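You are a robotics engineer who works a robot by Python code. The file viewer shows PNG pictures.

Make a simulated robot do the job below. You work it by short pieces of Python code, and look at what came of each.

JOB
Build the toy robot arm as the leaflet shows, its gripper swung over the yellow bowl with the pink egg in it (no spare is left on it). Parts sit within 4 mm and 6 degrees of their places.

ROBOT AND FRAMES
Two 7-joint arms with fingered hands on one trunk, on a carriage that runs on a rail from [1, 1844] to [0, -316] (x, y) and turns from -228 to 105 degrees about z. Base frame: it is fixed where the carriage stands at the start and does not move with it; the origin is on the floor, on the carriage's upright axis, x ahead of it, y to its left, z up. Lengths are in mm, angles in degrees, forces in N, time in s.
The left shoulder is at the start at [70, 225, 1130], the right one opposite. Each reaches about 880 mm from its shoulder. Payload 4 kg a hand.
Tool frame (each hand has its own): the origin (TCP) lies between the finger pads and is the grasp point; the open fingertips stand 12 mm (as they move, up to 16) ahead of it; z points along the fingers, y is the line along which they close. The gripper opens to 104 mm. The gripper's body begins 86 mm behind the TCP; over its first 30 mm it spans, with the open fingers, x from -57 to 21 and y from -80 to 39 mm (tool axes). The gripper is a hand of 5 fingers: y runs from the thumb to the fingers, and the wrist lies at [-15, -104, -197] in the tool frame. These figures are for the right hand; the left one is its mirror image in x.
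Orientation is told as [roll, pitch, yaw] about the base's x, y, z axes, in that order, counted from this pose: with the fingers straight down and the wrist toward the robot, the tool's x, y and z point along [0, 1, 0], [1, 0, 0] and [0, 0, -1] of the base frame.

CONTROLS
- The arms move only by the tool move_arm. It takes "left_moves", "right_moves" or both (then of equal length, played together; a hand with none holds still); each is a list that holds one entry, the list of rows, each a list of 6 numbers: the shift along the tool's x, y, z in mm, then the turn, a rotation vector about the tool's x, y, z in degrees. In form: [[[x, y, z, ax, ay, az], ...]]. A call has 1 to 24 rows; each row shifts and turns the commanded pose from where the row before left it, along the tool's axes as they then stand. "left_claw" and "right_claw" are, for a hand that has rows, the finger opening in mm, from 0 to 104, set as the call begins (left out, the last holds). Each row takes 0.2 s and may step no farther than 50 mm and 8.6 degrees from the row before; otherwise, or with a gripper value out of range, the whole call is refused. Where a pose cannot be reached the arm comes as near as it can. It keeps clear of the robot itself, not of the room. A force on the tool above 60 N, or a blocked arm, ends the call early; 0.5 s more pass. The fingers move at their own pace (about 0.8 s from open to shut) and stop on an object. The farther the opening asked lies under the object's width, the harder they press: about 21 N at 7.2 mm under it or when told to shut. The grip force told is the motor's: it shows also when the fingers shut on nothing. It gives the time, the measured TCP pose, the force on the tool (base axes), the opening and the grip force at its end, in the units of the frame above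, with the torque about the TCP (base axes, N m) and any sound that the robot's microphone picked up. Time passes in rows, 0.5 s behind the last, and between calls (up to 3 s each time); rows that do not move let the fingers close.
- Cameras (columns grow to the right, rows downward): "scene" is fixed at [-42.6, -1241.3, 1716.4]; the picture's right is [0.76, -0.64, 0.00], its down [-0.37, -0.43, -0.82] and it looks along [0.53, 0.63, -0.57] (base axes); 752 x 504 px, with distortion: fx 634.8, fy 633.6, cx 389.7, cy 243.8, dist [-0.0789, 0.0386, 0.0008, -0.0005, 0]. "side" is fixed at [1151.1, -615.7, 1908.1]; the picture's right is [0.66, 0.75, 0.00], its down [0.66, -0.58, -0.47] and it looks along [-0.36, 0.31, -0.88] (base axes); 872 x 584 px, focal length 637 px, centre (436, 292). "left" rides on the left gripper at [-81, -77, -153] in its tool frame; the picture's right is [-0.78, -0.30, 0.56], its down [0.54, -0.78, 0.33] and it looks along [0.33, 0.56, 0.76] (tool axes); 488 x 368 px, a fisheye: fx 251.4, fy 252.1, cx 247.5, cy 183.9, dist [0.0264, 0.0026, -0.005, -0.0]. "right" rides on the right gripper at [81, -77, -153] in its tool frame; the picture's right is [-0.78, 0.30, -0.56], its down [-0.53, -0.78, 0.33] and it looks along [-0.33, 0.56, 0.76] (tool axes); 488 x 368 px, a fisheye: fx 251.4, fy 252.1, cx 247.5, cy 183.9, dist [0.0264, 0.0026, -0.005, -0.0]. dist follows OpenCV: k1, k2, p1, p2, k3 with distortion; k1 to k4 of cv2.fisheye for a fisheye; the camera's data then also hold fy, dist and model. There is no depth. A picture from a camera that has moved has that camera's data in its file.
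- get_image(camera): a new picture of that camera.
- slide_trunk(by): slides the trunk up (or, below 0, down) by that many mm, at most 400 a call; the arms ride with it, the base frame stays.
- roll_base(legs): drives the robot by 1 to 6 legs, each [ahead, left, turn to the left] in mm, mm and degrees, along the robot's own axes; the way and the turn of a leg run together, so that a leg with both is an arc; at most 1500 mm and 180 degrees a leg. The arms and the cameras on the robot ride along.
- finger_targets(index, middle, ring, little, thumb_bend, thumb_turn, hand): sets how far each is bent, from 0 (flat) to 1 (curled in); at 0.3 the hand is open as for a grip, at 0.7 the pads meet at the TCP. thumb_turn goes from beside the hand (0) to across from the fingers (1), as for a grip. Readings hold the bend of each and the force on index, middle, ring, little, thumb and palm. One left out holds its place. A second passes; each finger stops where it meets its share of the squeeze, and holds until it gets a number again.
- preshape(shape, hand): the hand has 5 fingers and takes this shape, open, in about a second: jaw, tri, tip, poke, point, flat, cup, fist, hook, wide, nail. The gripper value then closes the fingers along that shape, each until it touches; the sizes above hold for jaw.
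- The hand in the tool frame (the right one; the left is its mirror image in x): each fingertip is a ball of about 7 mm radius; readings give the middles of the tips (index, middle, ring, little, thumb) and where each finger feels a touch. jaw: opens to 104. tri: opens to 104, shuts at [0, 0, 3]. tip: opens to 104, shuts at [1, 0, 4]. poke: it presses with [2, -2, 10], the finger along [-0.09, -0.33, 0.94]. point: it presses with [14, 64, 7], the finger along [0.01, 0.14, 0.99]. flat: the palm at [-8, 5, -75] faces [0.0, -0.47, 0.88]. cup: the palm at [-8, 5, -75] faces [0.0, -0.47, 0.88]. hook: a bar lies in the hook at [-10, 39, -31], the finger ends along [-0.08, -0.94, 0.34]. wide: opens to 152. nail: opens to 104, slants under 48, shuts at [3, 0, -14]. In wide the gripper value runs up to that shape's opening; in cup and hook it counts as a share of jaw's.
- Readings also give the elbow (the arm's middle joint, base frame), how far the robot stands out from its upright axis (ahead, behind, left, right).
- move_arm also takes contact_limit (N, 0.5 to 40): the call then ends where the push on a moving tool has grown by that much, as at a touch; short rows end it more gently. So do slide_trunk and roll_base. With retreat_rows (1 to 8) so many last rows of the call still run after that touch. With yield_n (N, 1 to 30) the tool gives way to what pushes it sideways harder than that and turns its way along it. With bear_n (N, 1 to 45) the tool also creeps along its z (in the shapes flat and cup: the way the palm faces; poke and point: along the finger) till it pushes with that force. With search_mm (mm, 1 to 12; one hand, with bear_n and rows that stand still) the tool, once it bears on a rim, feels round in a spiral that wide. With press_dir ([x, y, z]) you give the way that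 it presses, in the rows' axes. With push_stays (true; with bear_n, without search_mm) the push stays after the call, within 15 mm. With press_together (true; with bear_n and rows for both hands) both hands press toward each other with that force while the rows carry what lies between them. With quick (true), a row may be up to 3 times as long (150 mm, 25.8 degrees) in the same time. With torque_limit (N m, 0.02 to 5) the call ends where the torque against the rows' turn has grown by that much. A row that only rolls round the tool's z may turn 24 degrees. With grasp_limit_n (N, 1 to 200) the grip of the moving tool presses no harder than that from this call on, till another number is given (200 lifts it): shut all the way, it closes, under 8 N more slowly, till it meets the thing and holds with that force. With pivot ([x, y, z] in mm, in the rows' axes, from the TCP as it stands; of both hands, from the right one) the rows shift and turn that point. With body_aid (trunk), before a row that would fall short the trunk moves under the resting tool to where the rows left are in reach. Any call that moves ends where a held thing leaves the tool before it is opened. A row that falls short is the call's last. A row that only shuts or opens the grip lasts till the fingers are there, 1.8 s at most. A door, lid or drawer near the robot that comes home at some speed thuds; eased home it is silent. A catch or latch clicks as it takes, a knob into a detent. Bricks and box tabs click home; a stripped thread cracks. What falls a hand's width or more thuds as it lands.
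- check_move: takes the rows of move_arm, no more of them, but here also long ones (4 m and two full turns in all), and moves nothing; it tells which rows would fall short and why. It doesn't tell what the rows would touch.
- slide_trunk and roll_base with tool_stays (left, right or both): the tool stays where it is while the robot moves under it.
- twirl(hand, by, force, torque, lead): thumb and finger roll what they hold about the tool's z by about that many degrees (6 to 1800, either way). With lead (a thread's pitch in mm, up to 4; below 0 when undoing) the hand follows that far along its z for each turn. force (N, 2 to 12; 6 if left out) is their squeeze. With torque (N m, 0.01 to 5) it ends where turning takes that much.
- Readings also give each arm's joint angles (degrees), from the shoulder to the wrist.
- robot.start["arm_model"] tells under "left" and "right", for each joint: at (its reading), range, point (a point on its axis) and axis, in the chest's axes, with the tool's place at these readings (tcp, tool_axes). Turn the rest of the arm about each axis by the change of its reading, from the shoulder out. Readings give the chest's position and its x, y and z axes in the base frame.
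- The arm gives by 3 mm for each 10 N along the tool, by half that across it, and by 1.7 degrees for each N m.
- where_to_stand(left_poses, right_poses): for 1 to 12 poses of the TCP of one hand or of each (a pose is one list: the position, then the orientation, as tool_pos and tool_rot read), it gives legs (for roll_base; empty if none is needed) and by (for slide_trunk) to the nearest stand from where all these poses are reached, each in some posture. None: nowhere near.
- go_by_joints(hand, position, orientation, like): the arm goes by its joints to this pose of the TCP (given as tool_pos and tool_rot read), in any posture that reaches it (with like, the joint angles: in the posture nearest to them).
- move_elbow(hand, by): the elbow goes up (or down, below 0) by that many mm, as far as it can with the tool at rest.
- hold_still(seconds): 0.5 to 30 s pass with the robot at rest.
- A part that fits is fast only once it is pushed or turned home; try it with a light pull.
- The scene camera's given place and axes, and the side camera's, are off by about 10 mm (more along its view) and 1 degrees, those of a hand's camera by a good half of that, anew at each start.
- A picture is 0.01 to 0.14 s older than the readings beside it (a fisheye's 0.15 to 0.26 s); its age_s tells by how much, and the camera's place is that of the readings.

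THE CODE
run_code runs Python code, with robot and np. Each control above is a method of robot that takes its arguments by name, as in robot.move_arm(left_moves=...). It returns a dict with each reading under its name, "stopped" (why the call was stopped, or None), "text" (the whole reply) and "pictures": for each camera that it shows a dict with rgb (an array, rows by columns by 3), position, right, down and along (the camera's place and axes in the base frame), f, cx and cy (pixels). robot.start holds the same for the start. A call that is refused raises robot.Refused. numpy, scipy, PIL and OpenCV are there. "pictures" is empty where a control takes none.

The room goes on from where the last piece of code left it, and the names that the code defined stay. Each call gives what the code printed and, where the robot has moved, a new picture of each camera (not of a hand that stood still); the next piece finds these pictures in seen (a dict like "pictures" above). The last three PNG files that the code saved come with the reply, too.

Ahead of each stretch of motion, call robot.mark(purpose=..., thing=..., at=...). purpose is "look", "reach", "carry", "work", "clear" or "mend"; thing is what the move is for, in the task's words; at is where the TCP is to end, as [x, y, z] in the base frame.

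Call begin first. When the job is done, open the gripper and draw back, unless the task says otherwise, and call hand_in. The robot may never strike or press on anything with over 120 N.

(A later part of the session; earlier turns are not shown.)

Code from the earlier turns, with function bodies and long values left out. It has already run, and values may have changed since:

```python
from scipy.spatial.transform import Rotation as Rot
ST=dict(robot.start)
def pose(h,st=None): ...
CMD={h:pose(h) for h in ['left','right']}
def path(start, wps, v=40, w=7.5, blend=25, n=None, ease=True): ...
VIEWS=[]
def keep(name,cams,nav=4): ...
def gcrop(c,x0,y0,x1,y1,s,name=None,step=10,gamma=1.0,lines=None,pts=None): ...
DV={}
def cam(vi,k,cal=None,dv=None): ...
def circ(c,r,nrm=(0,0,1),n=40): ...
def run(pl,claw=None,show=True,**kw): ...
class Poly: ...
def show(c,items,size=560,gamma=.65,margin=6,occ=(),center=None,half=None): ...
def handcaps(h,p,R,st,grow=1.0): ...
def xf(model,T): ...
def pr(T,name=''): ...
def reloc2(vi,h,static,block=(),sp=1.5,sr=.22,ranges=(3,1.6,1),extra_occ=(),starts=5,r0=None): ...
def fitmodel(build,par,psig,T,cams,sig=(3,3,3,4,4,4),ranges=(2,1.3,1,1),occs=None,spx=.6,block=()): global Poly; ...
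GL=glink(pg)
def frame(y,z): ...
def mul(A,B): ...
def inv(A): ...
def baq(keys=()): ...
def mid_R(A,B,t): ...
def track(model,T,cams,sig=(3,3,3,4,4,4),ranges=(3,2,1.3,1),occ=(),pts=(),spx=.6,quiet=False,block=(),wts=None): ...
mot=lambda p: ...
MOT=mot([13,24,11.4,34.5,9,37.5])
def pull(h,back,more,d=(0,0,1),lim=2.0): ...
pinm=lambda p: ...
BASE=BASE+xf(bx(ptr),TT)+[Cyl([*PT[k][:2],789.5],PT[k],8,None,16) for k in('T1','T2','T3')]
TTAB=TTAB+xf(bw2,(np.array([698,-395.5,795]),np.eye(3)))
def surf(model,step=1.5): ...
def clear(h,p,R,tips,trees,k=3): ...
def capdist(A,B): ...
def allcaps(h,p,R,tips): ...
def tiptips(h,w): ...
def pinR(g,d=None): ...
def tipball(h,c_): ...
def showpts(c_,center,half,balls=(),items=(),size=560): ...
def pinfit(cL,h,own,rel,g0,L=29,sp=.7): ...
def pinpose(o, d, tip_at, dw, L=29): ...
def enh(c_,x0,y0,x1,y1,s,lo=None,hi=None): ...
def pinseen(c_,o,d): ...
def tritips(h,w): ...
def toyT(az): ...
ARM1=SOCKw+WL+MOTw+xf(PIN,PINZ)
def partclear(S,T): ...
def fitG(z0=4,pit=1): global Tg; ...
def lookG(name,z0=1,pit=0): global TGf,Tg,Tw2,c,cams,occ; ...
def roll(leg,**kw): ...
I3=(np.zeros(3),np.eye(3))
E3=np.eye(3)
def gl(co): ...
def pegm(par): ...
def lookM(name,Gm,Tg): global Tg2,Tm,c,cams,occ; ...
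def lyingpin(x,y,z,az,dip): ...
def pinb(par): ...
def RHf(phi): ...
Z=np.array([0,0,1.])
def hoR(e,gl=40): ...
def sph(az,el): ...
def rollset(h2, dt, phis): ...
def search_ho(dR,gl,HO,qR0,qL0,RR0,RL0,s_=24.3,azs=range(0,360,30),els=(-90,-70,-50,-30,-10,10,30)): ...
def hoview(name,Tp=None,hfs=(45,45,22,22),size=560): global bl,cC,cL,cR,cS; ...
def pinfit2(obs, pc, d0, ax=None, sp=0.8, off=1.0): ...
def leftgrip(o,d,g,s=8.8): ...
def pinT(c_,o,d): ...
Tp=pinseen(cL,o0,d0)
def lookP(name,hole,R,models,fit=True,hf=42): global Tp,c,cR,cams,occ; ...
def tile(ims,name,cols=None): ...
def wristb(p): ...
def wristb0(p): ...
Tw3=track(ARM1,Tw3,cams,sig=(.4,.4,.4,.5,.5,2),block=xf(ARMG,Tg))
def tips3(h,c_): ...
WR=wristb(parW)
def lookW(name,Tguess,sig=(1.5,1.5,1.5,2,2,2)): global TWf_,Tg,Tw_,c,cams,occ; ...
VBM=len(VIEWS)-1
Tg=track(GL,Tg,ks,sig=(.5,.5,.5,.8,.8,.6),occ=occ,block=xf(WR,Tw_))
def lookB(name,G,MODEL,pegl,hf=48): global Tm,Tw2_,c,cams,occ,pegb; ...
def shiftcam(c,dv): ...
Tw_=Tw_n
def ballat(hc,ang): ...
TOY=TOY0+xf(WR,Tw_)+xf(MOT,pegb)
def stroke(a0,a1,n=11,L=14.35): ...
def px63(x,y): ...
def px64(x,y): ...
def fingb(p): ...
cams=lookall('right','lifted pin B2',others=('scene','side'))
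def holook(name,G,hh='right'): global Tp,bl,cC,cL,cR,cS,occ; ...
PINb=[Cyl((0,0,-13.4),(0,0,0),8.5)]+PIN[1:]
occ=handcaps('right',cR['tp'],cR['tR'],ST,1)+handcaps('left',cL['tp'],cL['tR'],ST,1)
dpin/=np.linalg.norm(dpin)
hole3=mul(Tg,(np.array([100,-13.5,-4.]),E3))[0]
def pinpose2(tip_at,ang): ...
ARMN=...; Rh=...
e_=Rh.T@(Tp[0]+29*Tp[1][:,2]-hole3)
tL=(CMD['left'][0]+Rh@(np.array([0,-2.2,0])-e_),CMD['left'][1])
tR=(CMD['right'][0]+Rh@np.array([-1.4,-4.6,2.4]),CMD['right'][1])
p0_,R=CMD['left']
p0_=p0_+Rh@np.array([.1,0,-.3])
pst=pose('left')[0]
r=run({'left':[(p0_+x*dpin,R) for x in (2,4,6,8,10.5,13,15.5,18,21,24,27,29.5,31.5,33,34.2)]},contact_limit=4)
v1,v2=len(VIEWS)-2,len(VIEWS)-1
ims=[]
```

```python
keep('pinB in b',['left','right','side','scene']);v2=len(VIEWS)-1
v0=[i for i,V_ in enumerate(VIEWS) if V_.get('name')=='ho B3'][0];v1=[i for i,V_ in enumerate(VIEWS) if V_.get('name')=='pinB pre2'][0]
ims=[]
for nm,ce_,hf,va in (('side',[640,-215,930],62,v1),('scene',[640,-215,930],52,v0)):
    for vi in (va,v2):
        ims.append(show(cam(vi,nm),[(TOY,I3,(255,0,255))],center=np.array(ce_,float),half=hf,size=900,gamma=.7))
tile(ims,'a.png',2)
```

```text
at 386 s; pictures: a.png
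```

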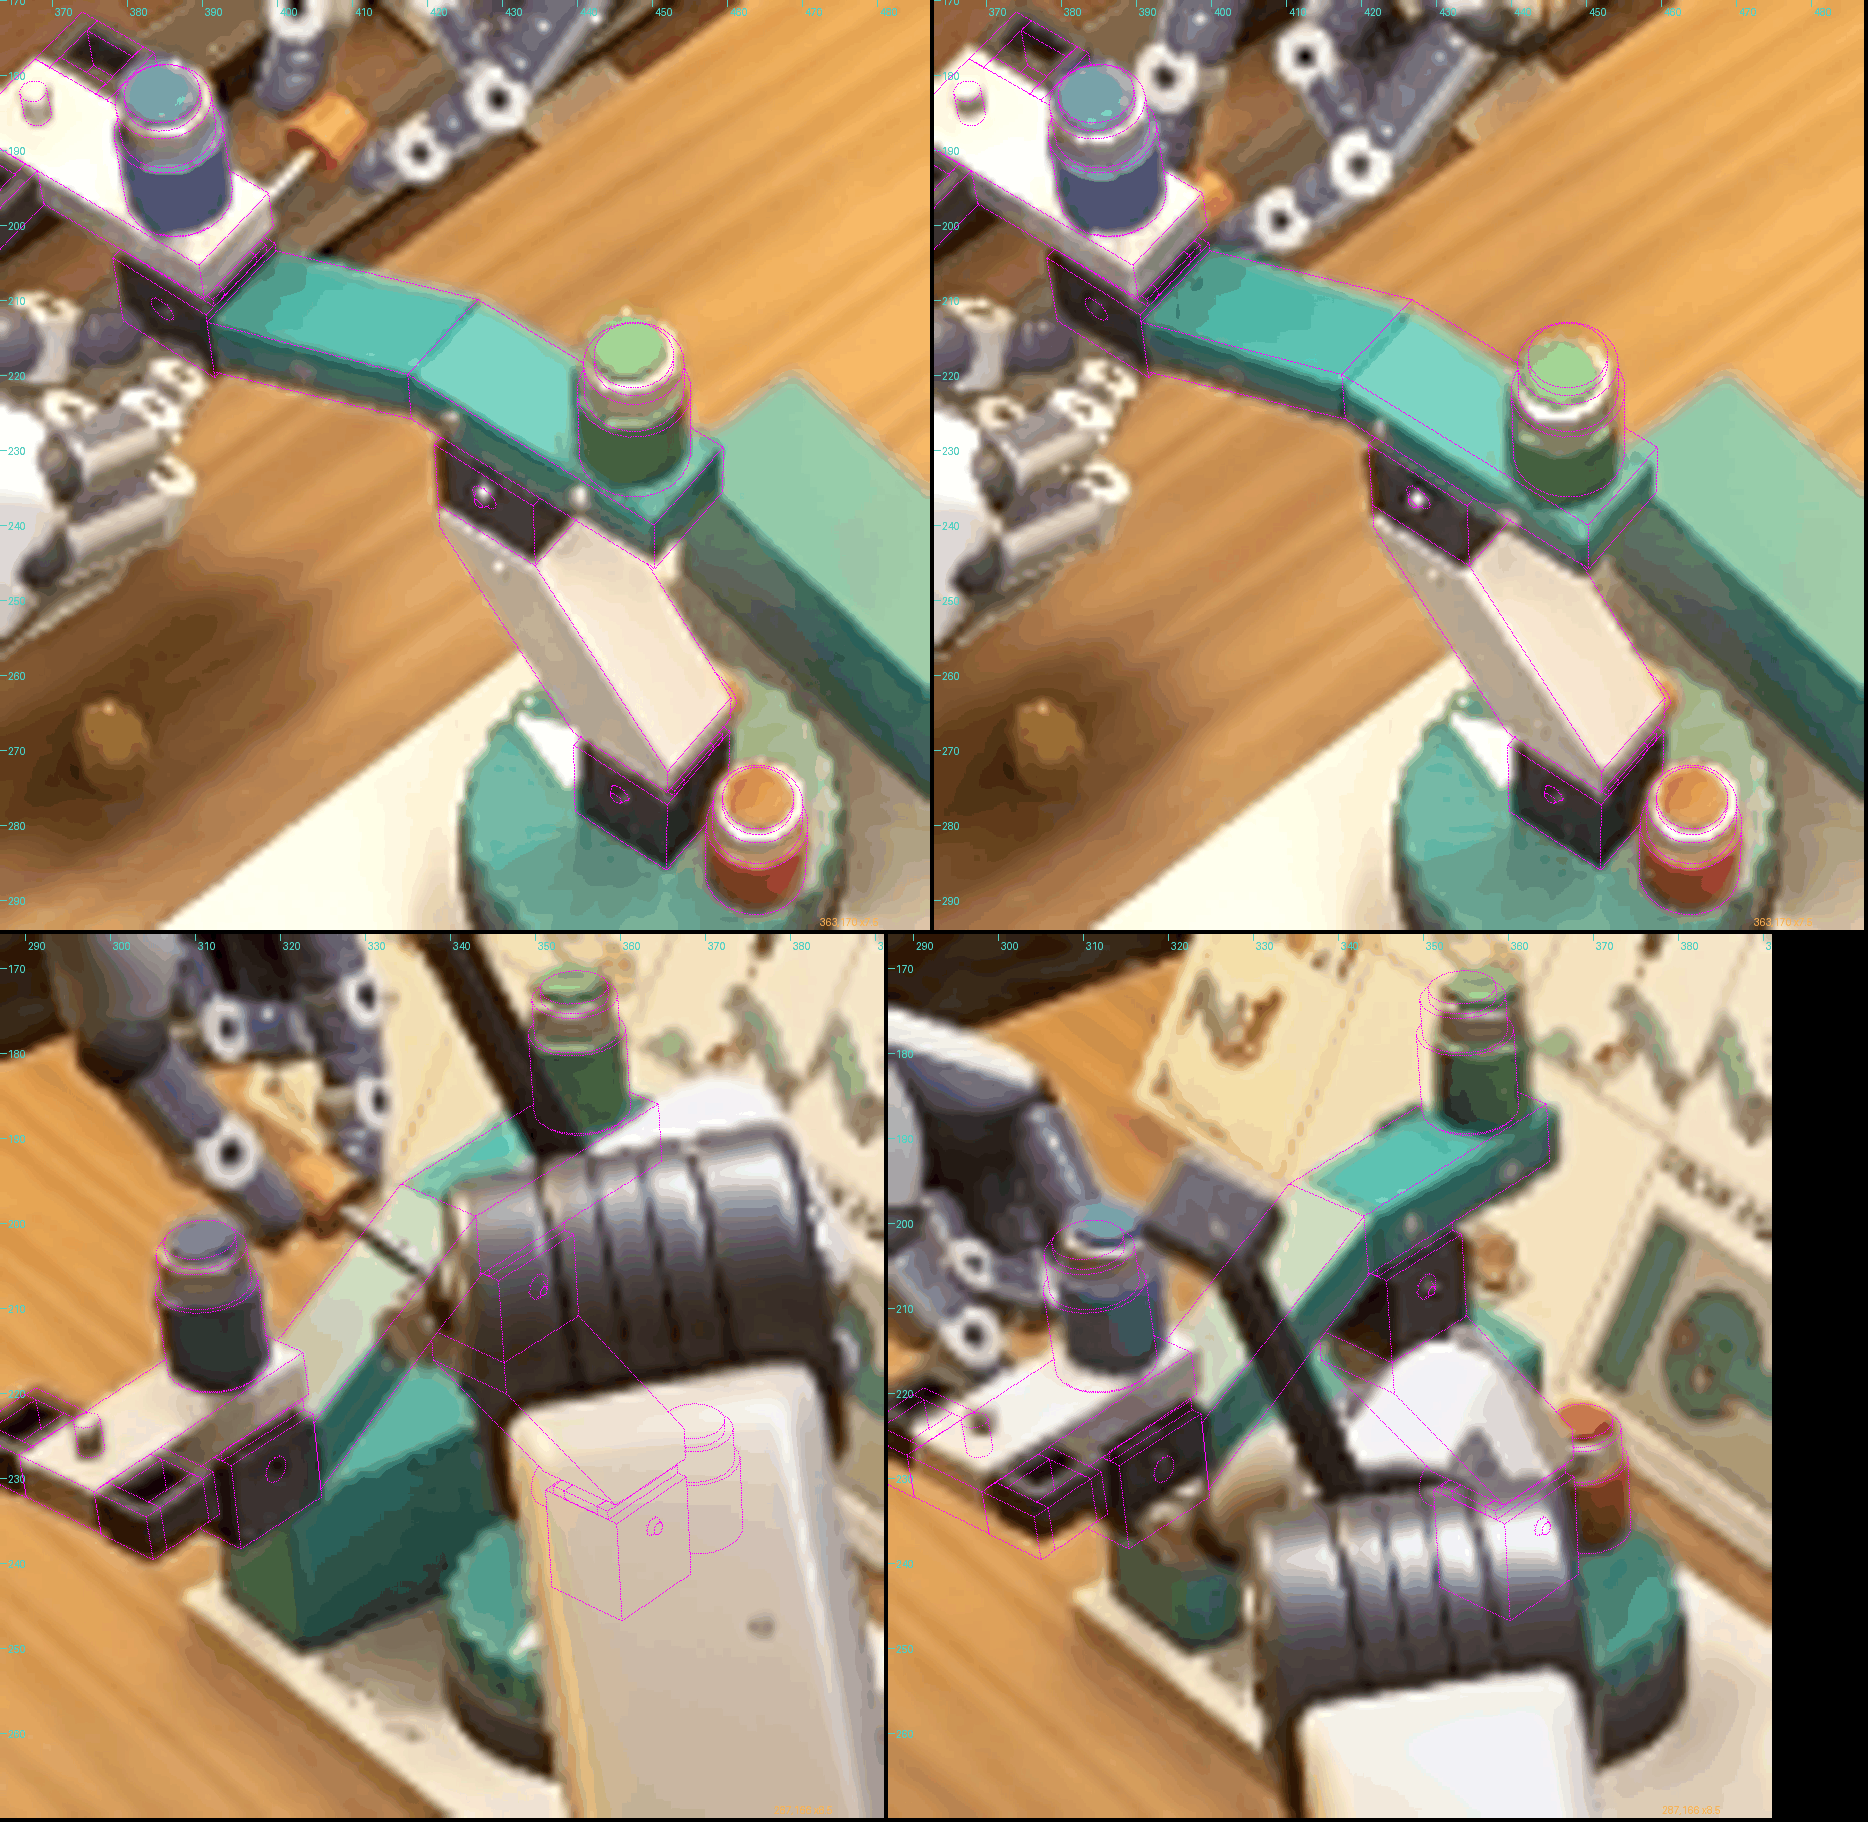

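```python
def NOSE(): return GL+xf(MOT,(np.array([-35.4,0,34.2]),E3))+xf(WR,mul(inv(Tg),Tw_))+xf(MOT,mul(mul(inv(Tg),Tw_),(np.array([2,0,28.7]),E3)))
NOSEM=NOSE()
LOWS=BASE+xf(ARM1,Tw3)
def looknose(name,Tguess,hands=('left','right'),sig=(3,3,3,2,2,2)):
    global cams,occ
    keep(name,['left','right','side','scene']);vi=len(VIEWS)-1
    occ=handcaps('right',*pose('right'),ST,3)+handcaps('left',*pose('left'),ST,3)
    cs_=[]
    for hh in hands:
        DV[(vi,hh)]=np.zeros(6);oh='left' if hh=='right' else 'right'
        cs_.append(reloc2(vi,hh,LOWS,xf(NOSEM,Tguess)+TTAB,extra_occ=handcaps(oh,*pose(oh),ST,5)))
    cams=cs_+[cam(vi,'side'),cam(vi,'scene')]
    T=track(NOSEM,Tguess,cams,sig=sig,occ=occ,ranges=(4,3,2,1.3,1,1));pr(T);return T
Tgq=(Tg[0]+[1,0,0],Tg[1]@Rot.from_rotvec([0,np.radians(-2.5),0]).as_matrix())
Tg5=looknose('pinB in c',Tgq)
h5=mul(Tg5,(np.array([100,-13.5,-4.]),E3))[0];print('hole now - rest',Rh.T@(h5-hole3))
cL=cams[0]
Tq=(h5-2*Tg5[1][:,1],frame(Tg5[1][:,0],Tg5[1][:,1]))
Tq2=track(PINb[:1],Tq,[cL],sig=(.7,3,.7,1,1,1),occ=handcaps('left',cL['tp'],cL['tR'],ST,0),ranges=(4,3,2,1.3,1));print('head face rel hole',Tg5[1].T@(Tq2[0]-h5))
tile([show(k,[(NOSEM,Tg5,(0,255,0)),(PINb,Tq2)],center=h5+5*dpin,half=hf,size=640,gamma=.55) for k,hf in zip(cams,(40,50,26,26))],'a.png',2)
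```

```text
reloc2 [-0.17  0.67 -0.94 -0.1  -0.08 -0.09] n 264 scores [128, 128, 128, 127, 127]
reloc2 [-0.79  0.86 -0.07 -0.07 -0.03  0.  ] n 80 scores [40, 40, 40, 40, 40]
track [-0.36 -0.32 -0.34  2.4  -0.14 -0.9 ] +- [0.03 0.05 0.04 0.06 0.03 0.02] n/med [(934, 0.4), (902, 0.43), (672, 0.5), (601, 0.44)]
 [ 660.31 -215.3   955.31] [  -1.36   -0.06 -169.86]
hole now - rest [-0.61 -1.28  3.59]
track [ 0.93  0.92  0.24 -1.04 -0.17 -0.49] +- [0.26 0.27 0.64 0.78 0.99 0.84] n/med [(32, 0.22)]
head face rel hole [-1.08 -2.74  0.23]
at 386 s; pictures: a.png
```

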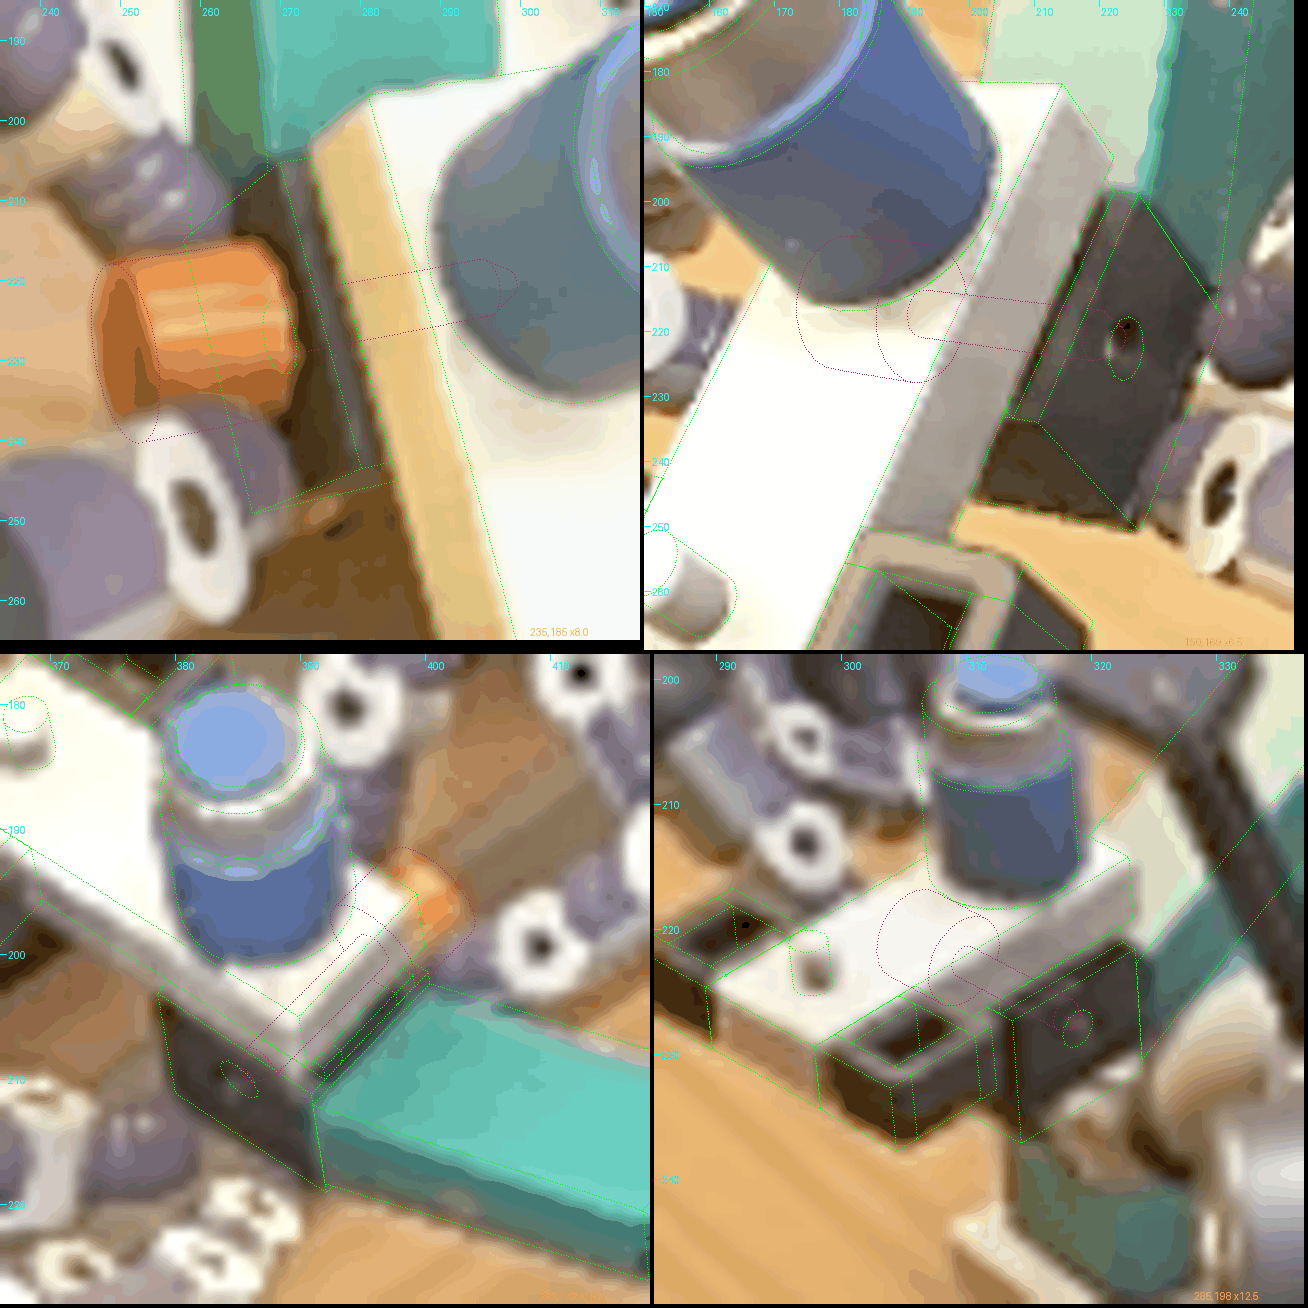

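```python
p0_,R=CMD['left'];pst=pose('left')[0]
pa_=p0_+Rh@np.array([1.0,0,-3.6])
r=run({'left':[((p0_+pa_)/2,R),(pa_,R)]+[(pa_+x*dpin,R) for x in (1,2,3,4,5,5.8)]},contact_limit=3.5)
print(r['stopped'],Rh.T@(pose('left')[0]-pst),r['right_finger forces'],r['right_ft_force'],r['left_fingertips'],r.get('left_touch'))
def lookpin(name,Tguess):
    global Tg5,h5,Tq2,cL
    Tg5=looknose(name,Tguess)
    h5=mul(Tg5,(np.array([100,-13.5,-4.]),E3))[0];print('hole now - rest',Rh.T@(h5-hole3))
    cL=cams[0]
    Tq=(h5-1*Tg5[1][:,1],frame(Tg5[1][:,0],Tg5[1][:,1]))
    Tq2=track(PINb[:1],Tq,[cL],sig=(.7,3,.7,1,1,1),occ=handcaps('left',cL['tp'],cL['tR'],ST,0),ranges=(4,3,2,1.3,1));print('head face rel hole',Tg5[1].T@(Tq2[0]-h5))
    tile([show(k,[(NOSEM,Tg5,(0,255,0)),(PINb,Tq2)],center=h5+5*dpin,half=hf,size=640,gamma=.55) for k,hf in zip(cams,(40,50,26,26))],'a.png',2)
lookpin('pinB in d',Tg)
```

```text
STOPPED: stopped in row 1 (left hand): the force on the tool changed by as much as was asked; the commanded pose now lies on the row's line, as far along as the tool got
t 386.6 left [557.4, -205.9, 952.9] [-49.0, 16.0, 9.6] F [-2.0, -0.1, 0.7] M [-0.01, 0.0, -0.08] w 13.0 gf 15.9 ff [12.1, 0.0, 0.0, 0.0, 14.4, 0.0]
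stopped in row 1 (left hand): the force on the tool changed by as much as was asked; the commanded pose now lies on the row's line, as far along as the tool got [1.   2.46 0.36] [0.4, 0.0, 0.0, 0.1, 0.0, 0.1] [0.3, -0.1, 0.0] [[-0.4, 12.7, 4.4], [8.8, -1.6, -58.0], [24.1, -4.5, -65.5], [37.0, -4.8, -70.9], [-4.0, -14.2, 2.4]] [[-1.0, 7.9, 3.6], None, None, None, [-3.4, -9.4, 2.2]]
reloc2 [-1.06  0.59 -0.31  0.03 -0.04 -0.06] n 256 scores [116, 116, 116, 116, 116]
reloc2 [-0.61  0.6   0.02 -0.04 -0.02 -0.03] n 78 scores [44, 44, 44, 44, 44]
track [ 0.46 -0.61  0.33  2.2   0.52  0.14] +- [0.03 0.05 0.04 0.06 0.03 0.02] n/med [(890, 0.39), (987, 0.41), (676, 0.39), (602, 0.33)]
 [ 660.14 -215.59  955.98] [  -1.28    1.77 -168.86]
hole now - rest [-0.29  0.66  1.01]
track [-0.54  2.31  0.1   0.64  0.13  0.51] +- [0.29 0.3  0.66 0.82 0.99 0.9 ] n/med [(24, 0.31)]
head face rel hole [ 0.09 -3.37  0.05]
at 387 s; pictures: scene, side, a.png
```

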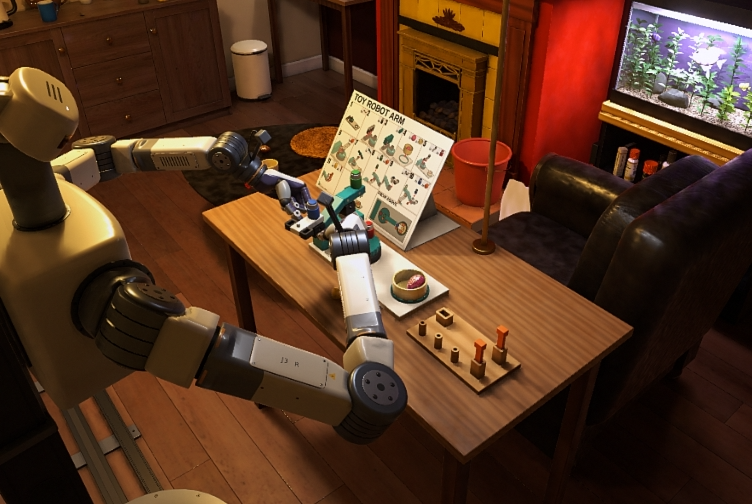

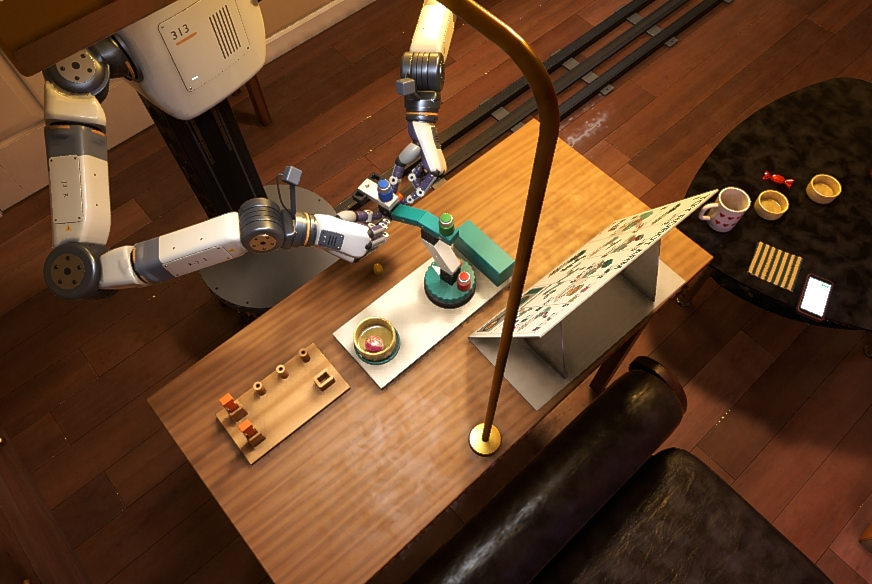

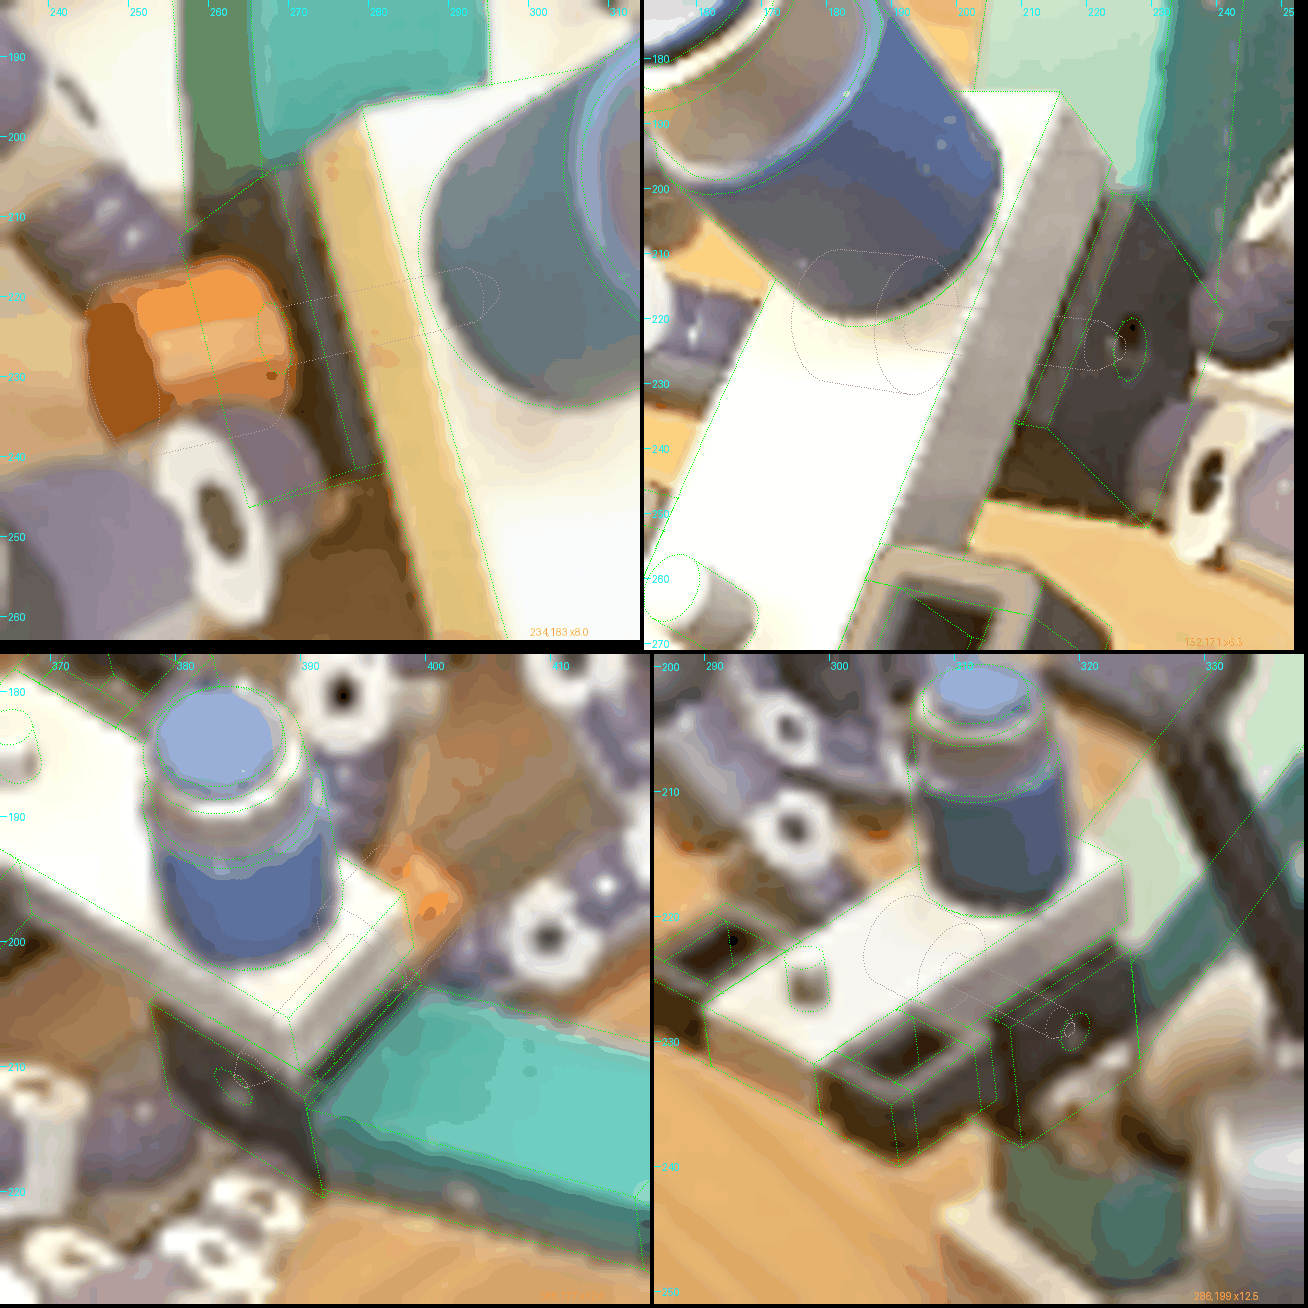

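```python
print(CMD['left'][0]-pose('left')[0])
p0_,R=CMD['left'];pst=pose('left')[0]
pa_=p0_+Rh@np.array([.8,0,-.8])
r=run({'left':[(pa_,R),(pa_,R)]},grasp_limit_n=7)
print(r['left_fingertips'])
r=run({'left':[(pa_+x*dpin,R) for x in (1.5,3,4.2,5.4,6.6,7.6,8.4)]},contact_limit=4.5)
print(r['stopped'],Rh.T@(pose('left')[0]-pst),r['right_finger forces'],r['right_ft_force'],r['left_fingertips'],r.get('left_touch'))
lookpin('pinB in e',Tg5)
```

```text
[-0.76  2.36  0.04]
t 388.0 left [555.8, -204.3, 951.0] [-49.1, 16.0, 9.6] F [-0.4, -0.4, 0.2] M [0.02, 0.04, -0.03] w 14.2 gf 7.3 ff [5.9, 0.1, 0.0, 0.0, 6.5, 0.0]
[[-0.5, 13.0, 4.2], [8.8, -1.6, -58.0], [24.1, -4.5, -65.5], [37.0, -4.8, -70.9], [-1.5, -14.1, 2.2]]
STOPPED: stopped in row 7 (left hand): the force on the tool changed by as much as was asked; the commanded pose now lies on the row's line, as far along as the tool got
t 389.9 left [557.7, -211.5, 952.1] [-49.0, 16.1, 9.8] F [-0.4, 1.0, 0.1] M [0.04, 0.02, 0.0] w 14.3 gf 7.0 ff [6.6, 0.0, 0.0, 0.0, 5.5, 0.0]
stopped in row 7 (left hand): the force on the tool changed by as much as was asked; the commanded pose now lies on the row's line, as far along as the tool got [ 0.8   5.54 -0.89] [0.6, 0.0, 0.0, 0.1, 0.0, 0.0] [0.2, -0.6, 0.3] [[-0.5, 13.0, 4.2], [8.8, -1.6, -58.0], [24.1, -4.5, -65.5], [37.0, -4.8, -70.9], [-1.2, -14.8, 3.2]] [[-1.5, 10.1, 4.6], None, None, None, [-0.5, -9.2, 1.9]]
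reloc2 [ 0.53  0.87 -0.53 -0.09  0.18 -0.19] n 249 scores [110, 110, 110, 110, 110]
reloc2 [-0.16  1.11  0.62 -0.04 -0.    0.01] n 75 scores [38, 38, 38, 38, 38]
track [-0.04  0.57 -0.56  0.18 -0.07  0.74] +- [0.03 0.05 0.04 0.06 0.03 0.02] n/med [(927, 0.41), (957, 0.43), (655, 0.55), (595, 0.41)]
 [ 660.1  -215.02  955.42] [  -1.44    1.87 -168.13]
hole now - rest [-0.21  1.35  0.3 ]
track [ 0.11 -0.23  0.2   0.07  0.03 -0.46] +- [0.26 0.28 0.65 0.82 0.99 0.87] n/med [(31, 0.24)]
head face rel hole [-0.07 -0.75  0.2 ]
at 390 s; pictures: scene, left, side, a.png
```

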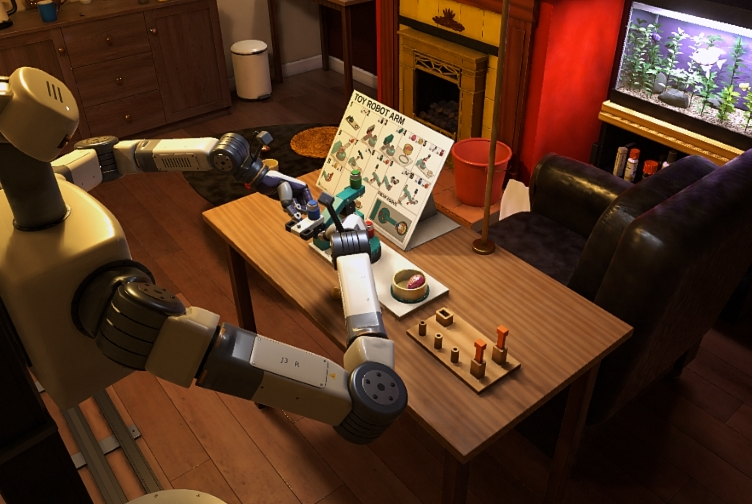

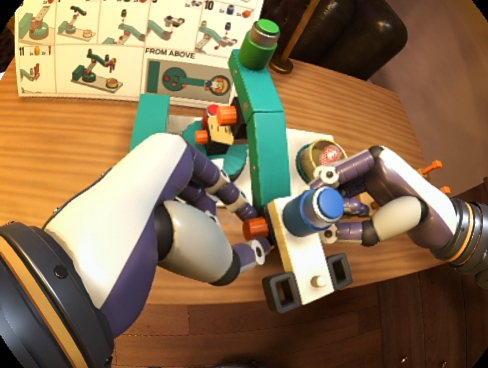

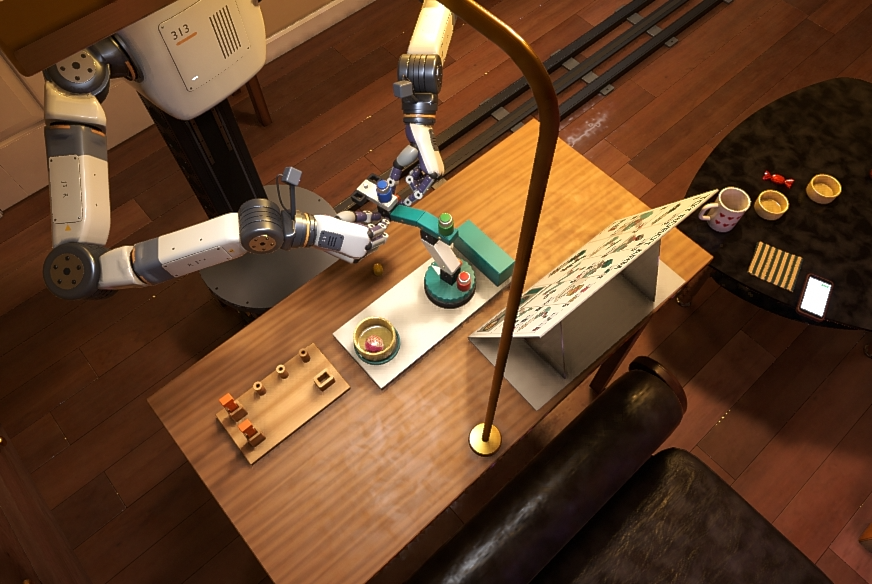

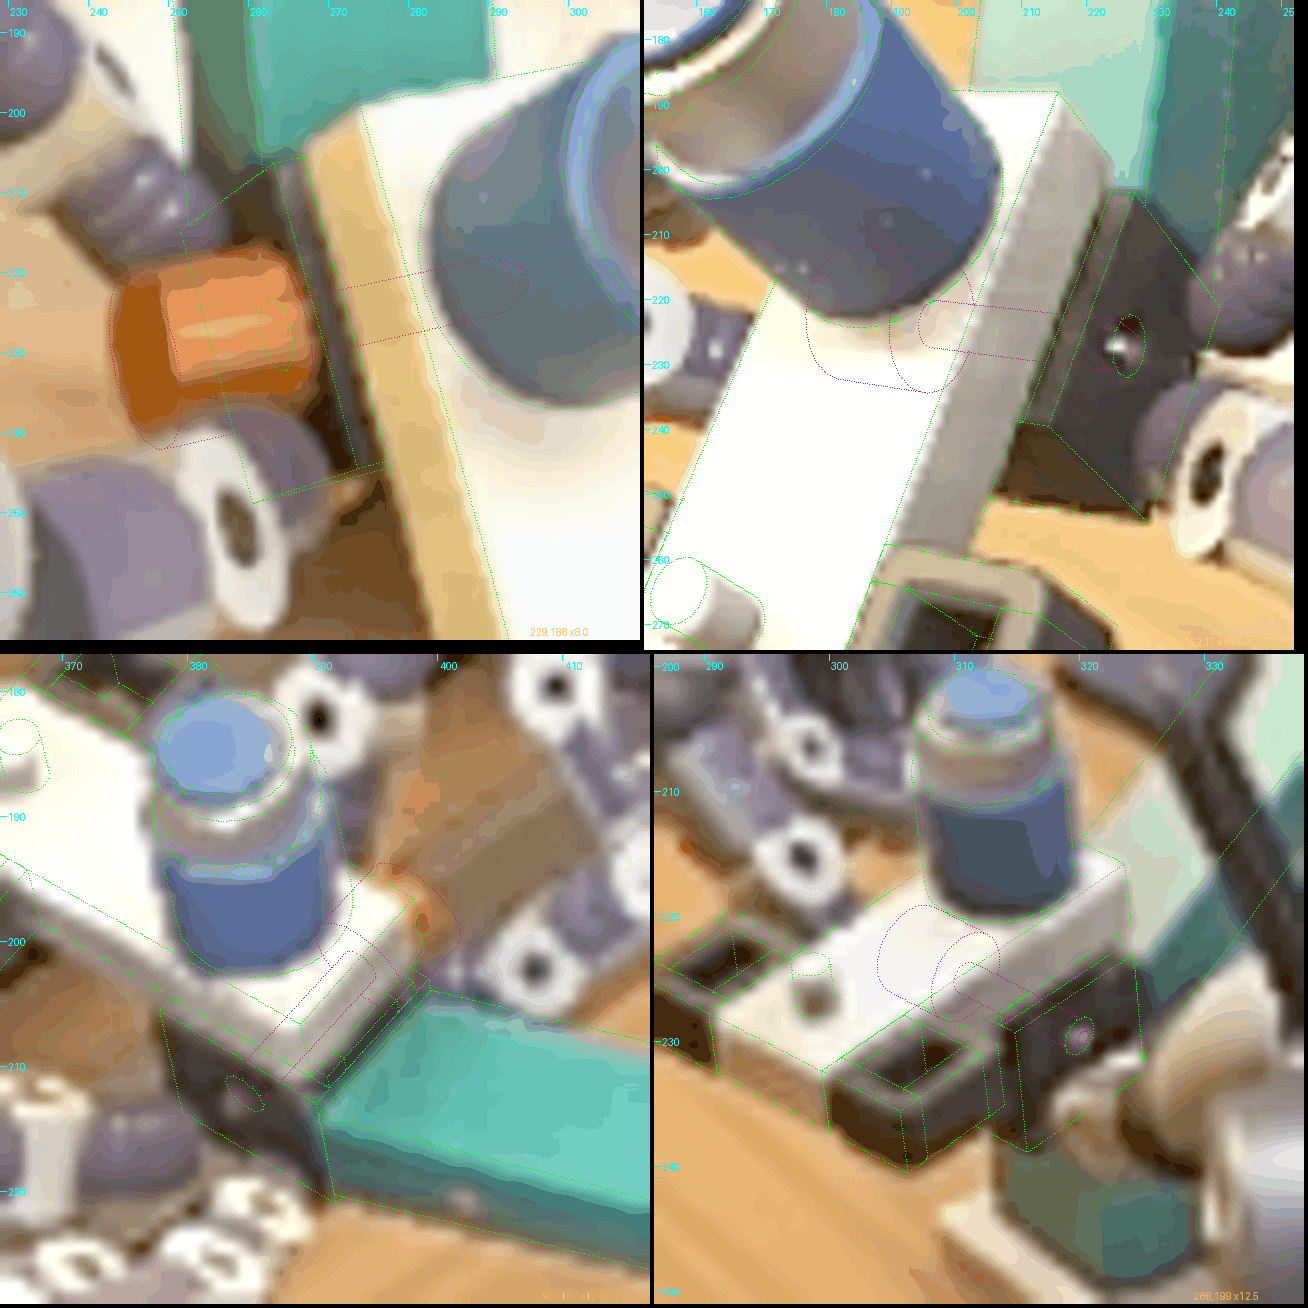

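```python
Lp0=np.array([570,-286.5,789.])
names={V_.get('name'):i for i,V_ in enumerate(VIEWS)}
ks=[cam(names['pinB pre'],'right'),cam(names['pinB pre'],'left'),cam(VBM,'right'),cam(names['at shaft B'],'right'),cam(VBM,'scene'),cam(VBM,'side'),cam(87,'right'),cam(names['ho B3'],'right')]
ims=[show(k,[],center=Lp0,half=hf,size=470,gamma=.7) for k,hf in zip(ks,(18,16,12,14,10,10,14,14))]
tile(ims,'b.png',4)
kL=cam(names['pinB pre2'],'left')
tile([gcrop(kL,25,25,175,105,10,gamma=1.2,step=20)],'a.png')
```

```text
at 390 s; pictures: b.png, a.png
```

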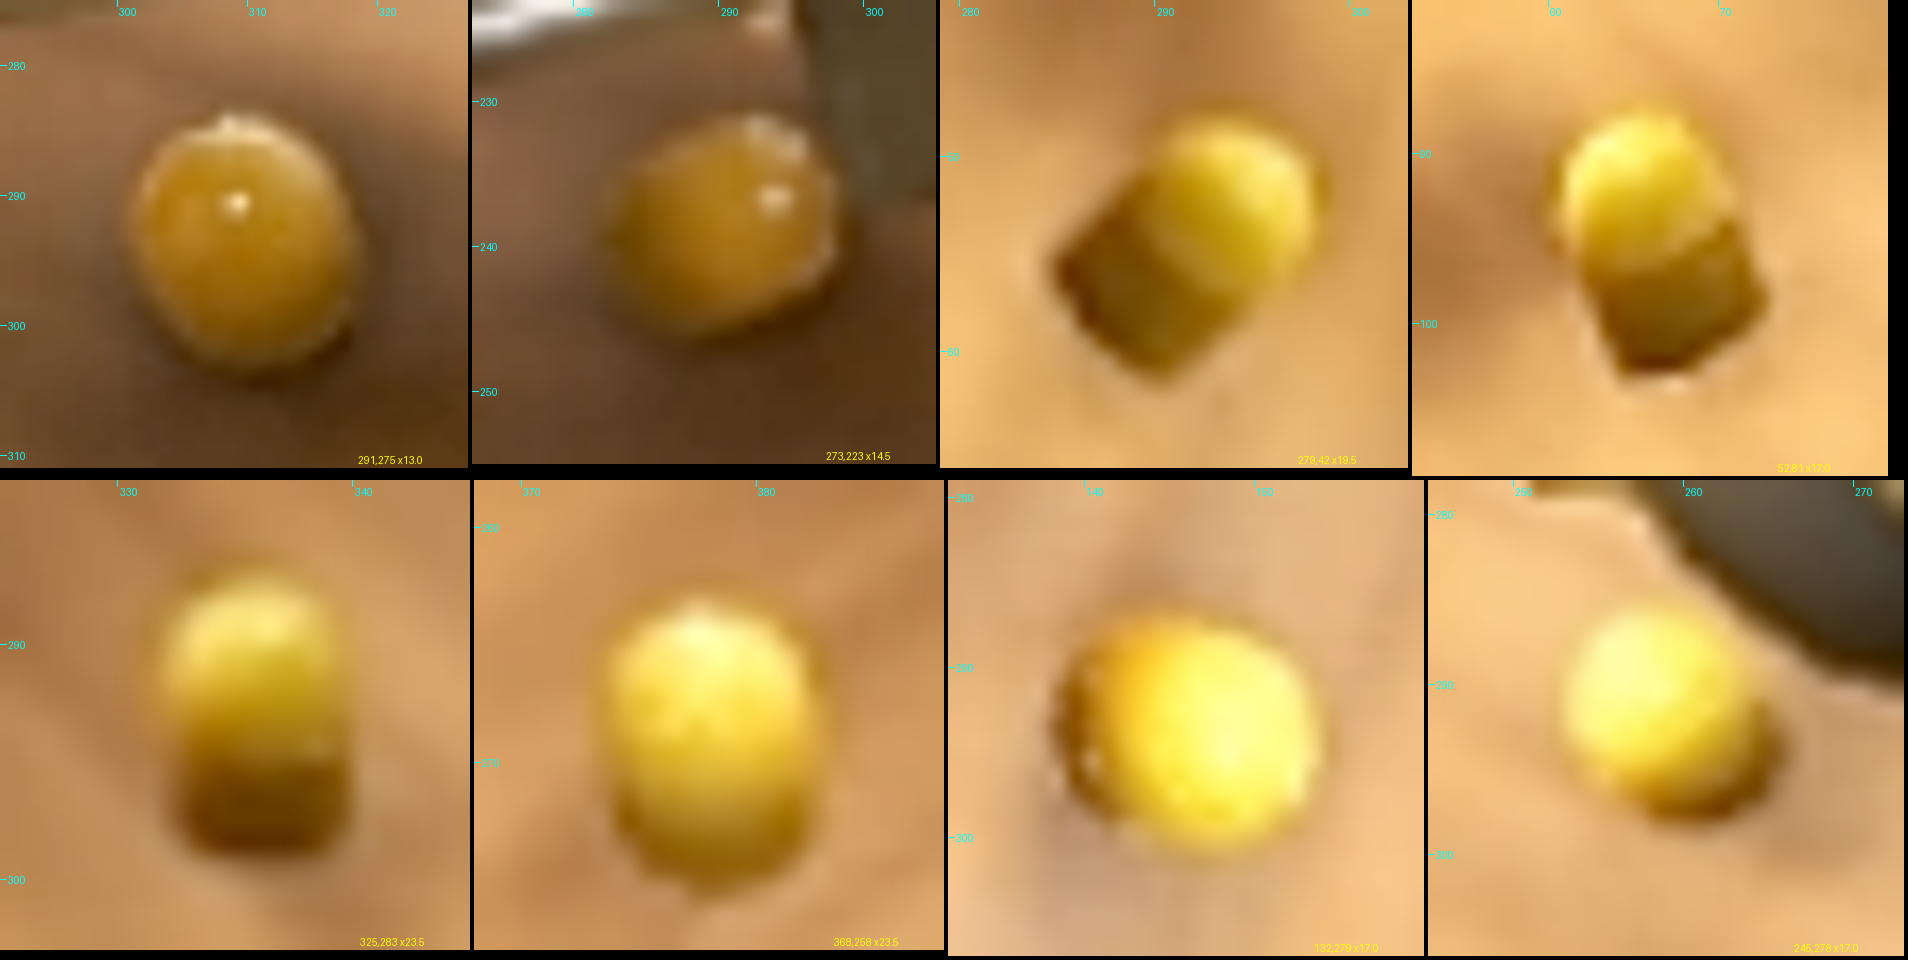

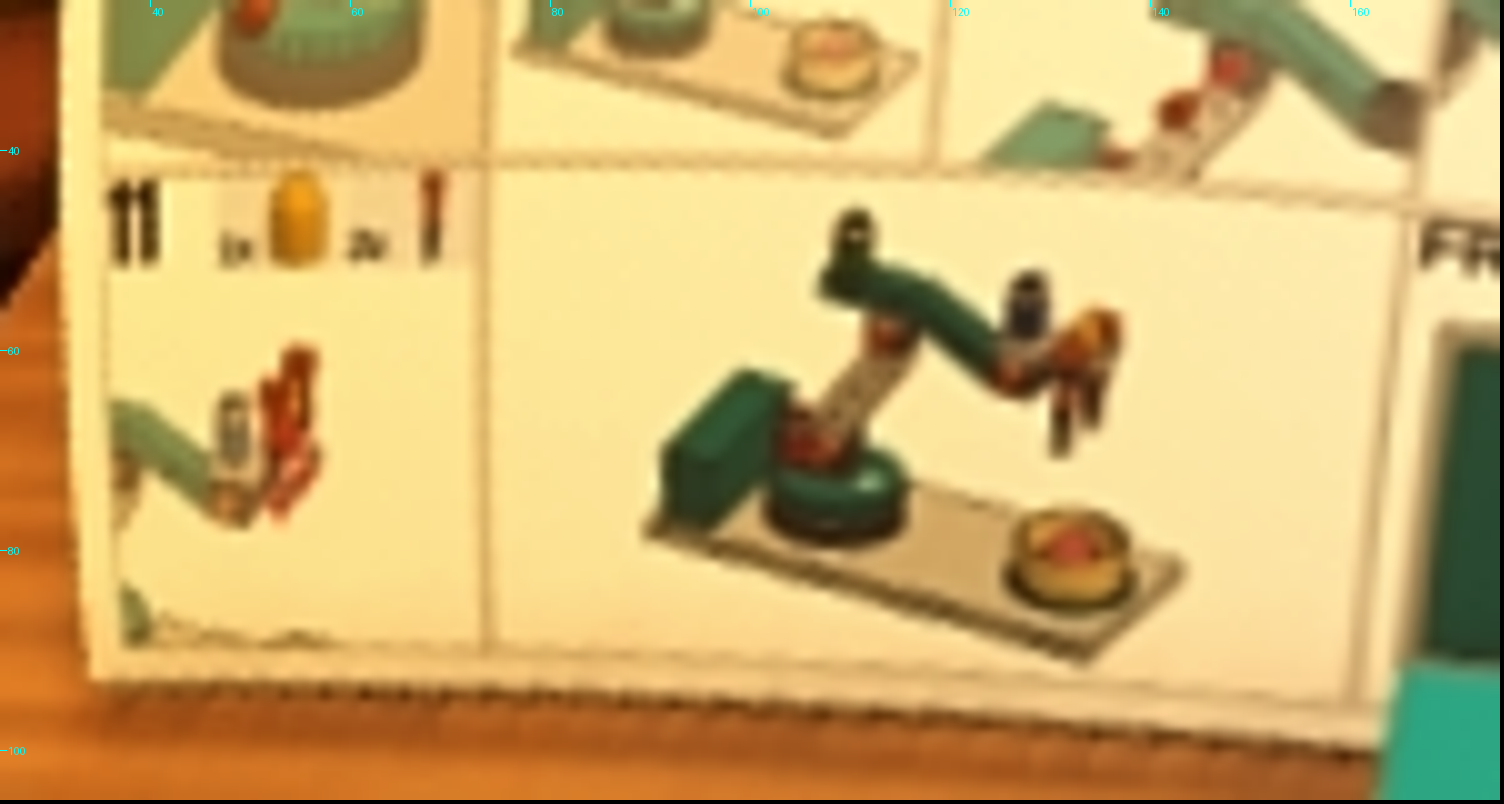

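```python
def lampb(p):
    r_,h1,h2_=p;P_=[circ(np.array([0,0,0.]),r_,Z,24)[:-1],circ(np.array([0,0,h1]),r_,Z,24)[:-1]]
    for a in np.radians([18,36,54,72,86]): P_.append(circ(np.array([0,0,h1+h2_*np.sin(a)]),r_*np.cos(a),Z,24)[:-1])
    return [Poly(np.concatenate(P_))]
parLm,TLm=fitmodel(lampb,[9,17,9],[2,4,1.5],(np.array([570,-286.5,779.]),E3),ks,sig=(3,3,.3,.01,.01,.01),ranges=(3,2,1.3,1,1))
LAMP=lampb(parLm)
tile([show(k,[(LAMP,TLm)],center=Lp0,half=hf,size=470,gamma=.7) for k,hf in zip(ks,(18,16,12,14,10,10,14,14))],'a.png',4)
Tg=Tg5;Tw_=mul(Tg,RELW) if 'RELW' in globals() else None
print(Tw_)
```

```text
par [ 9.13 16.65  8.21] +- [0.12 0.79 0.87] median px 0.18
 [ 570.15 -287.25  779.03] [ 0.  0. -0.]
None
at 390 s; pictures: a.png
```

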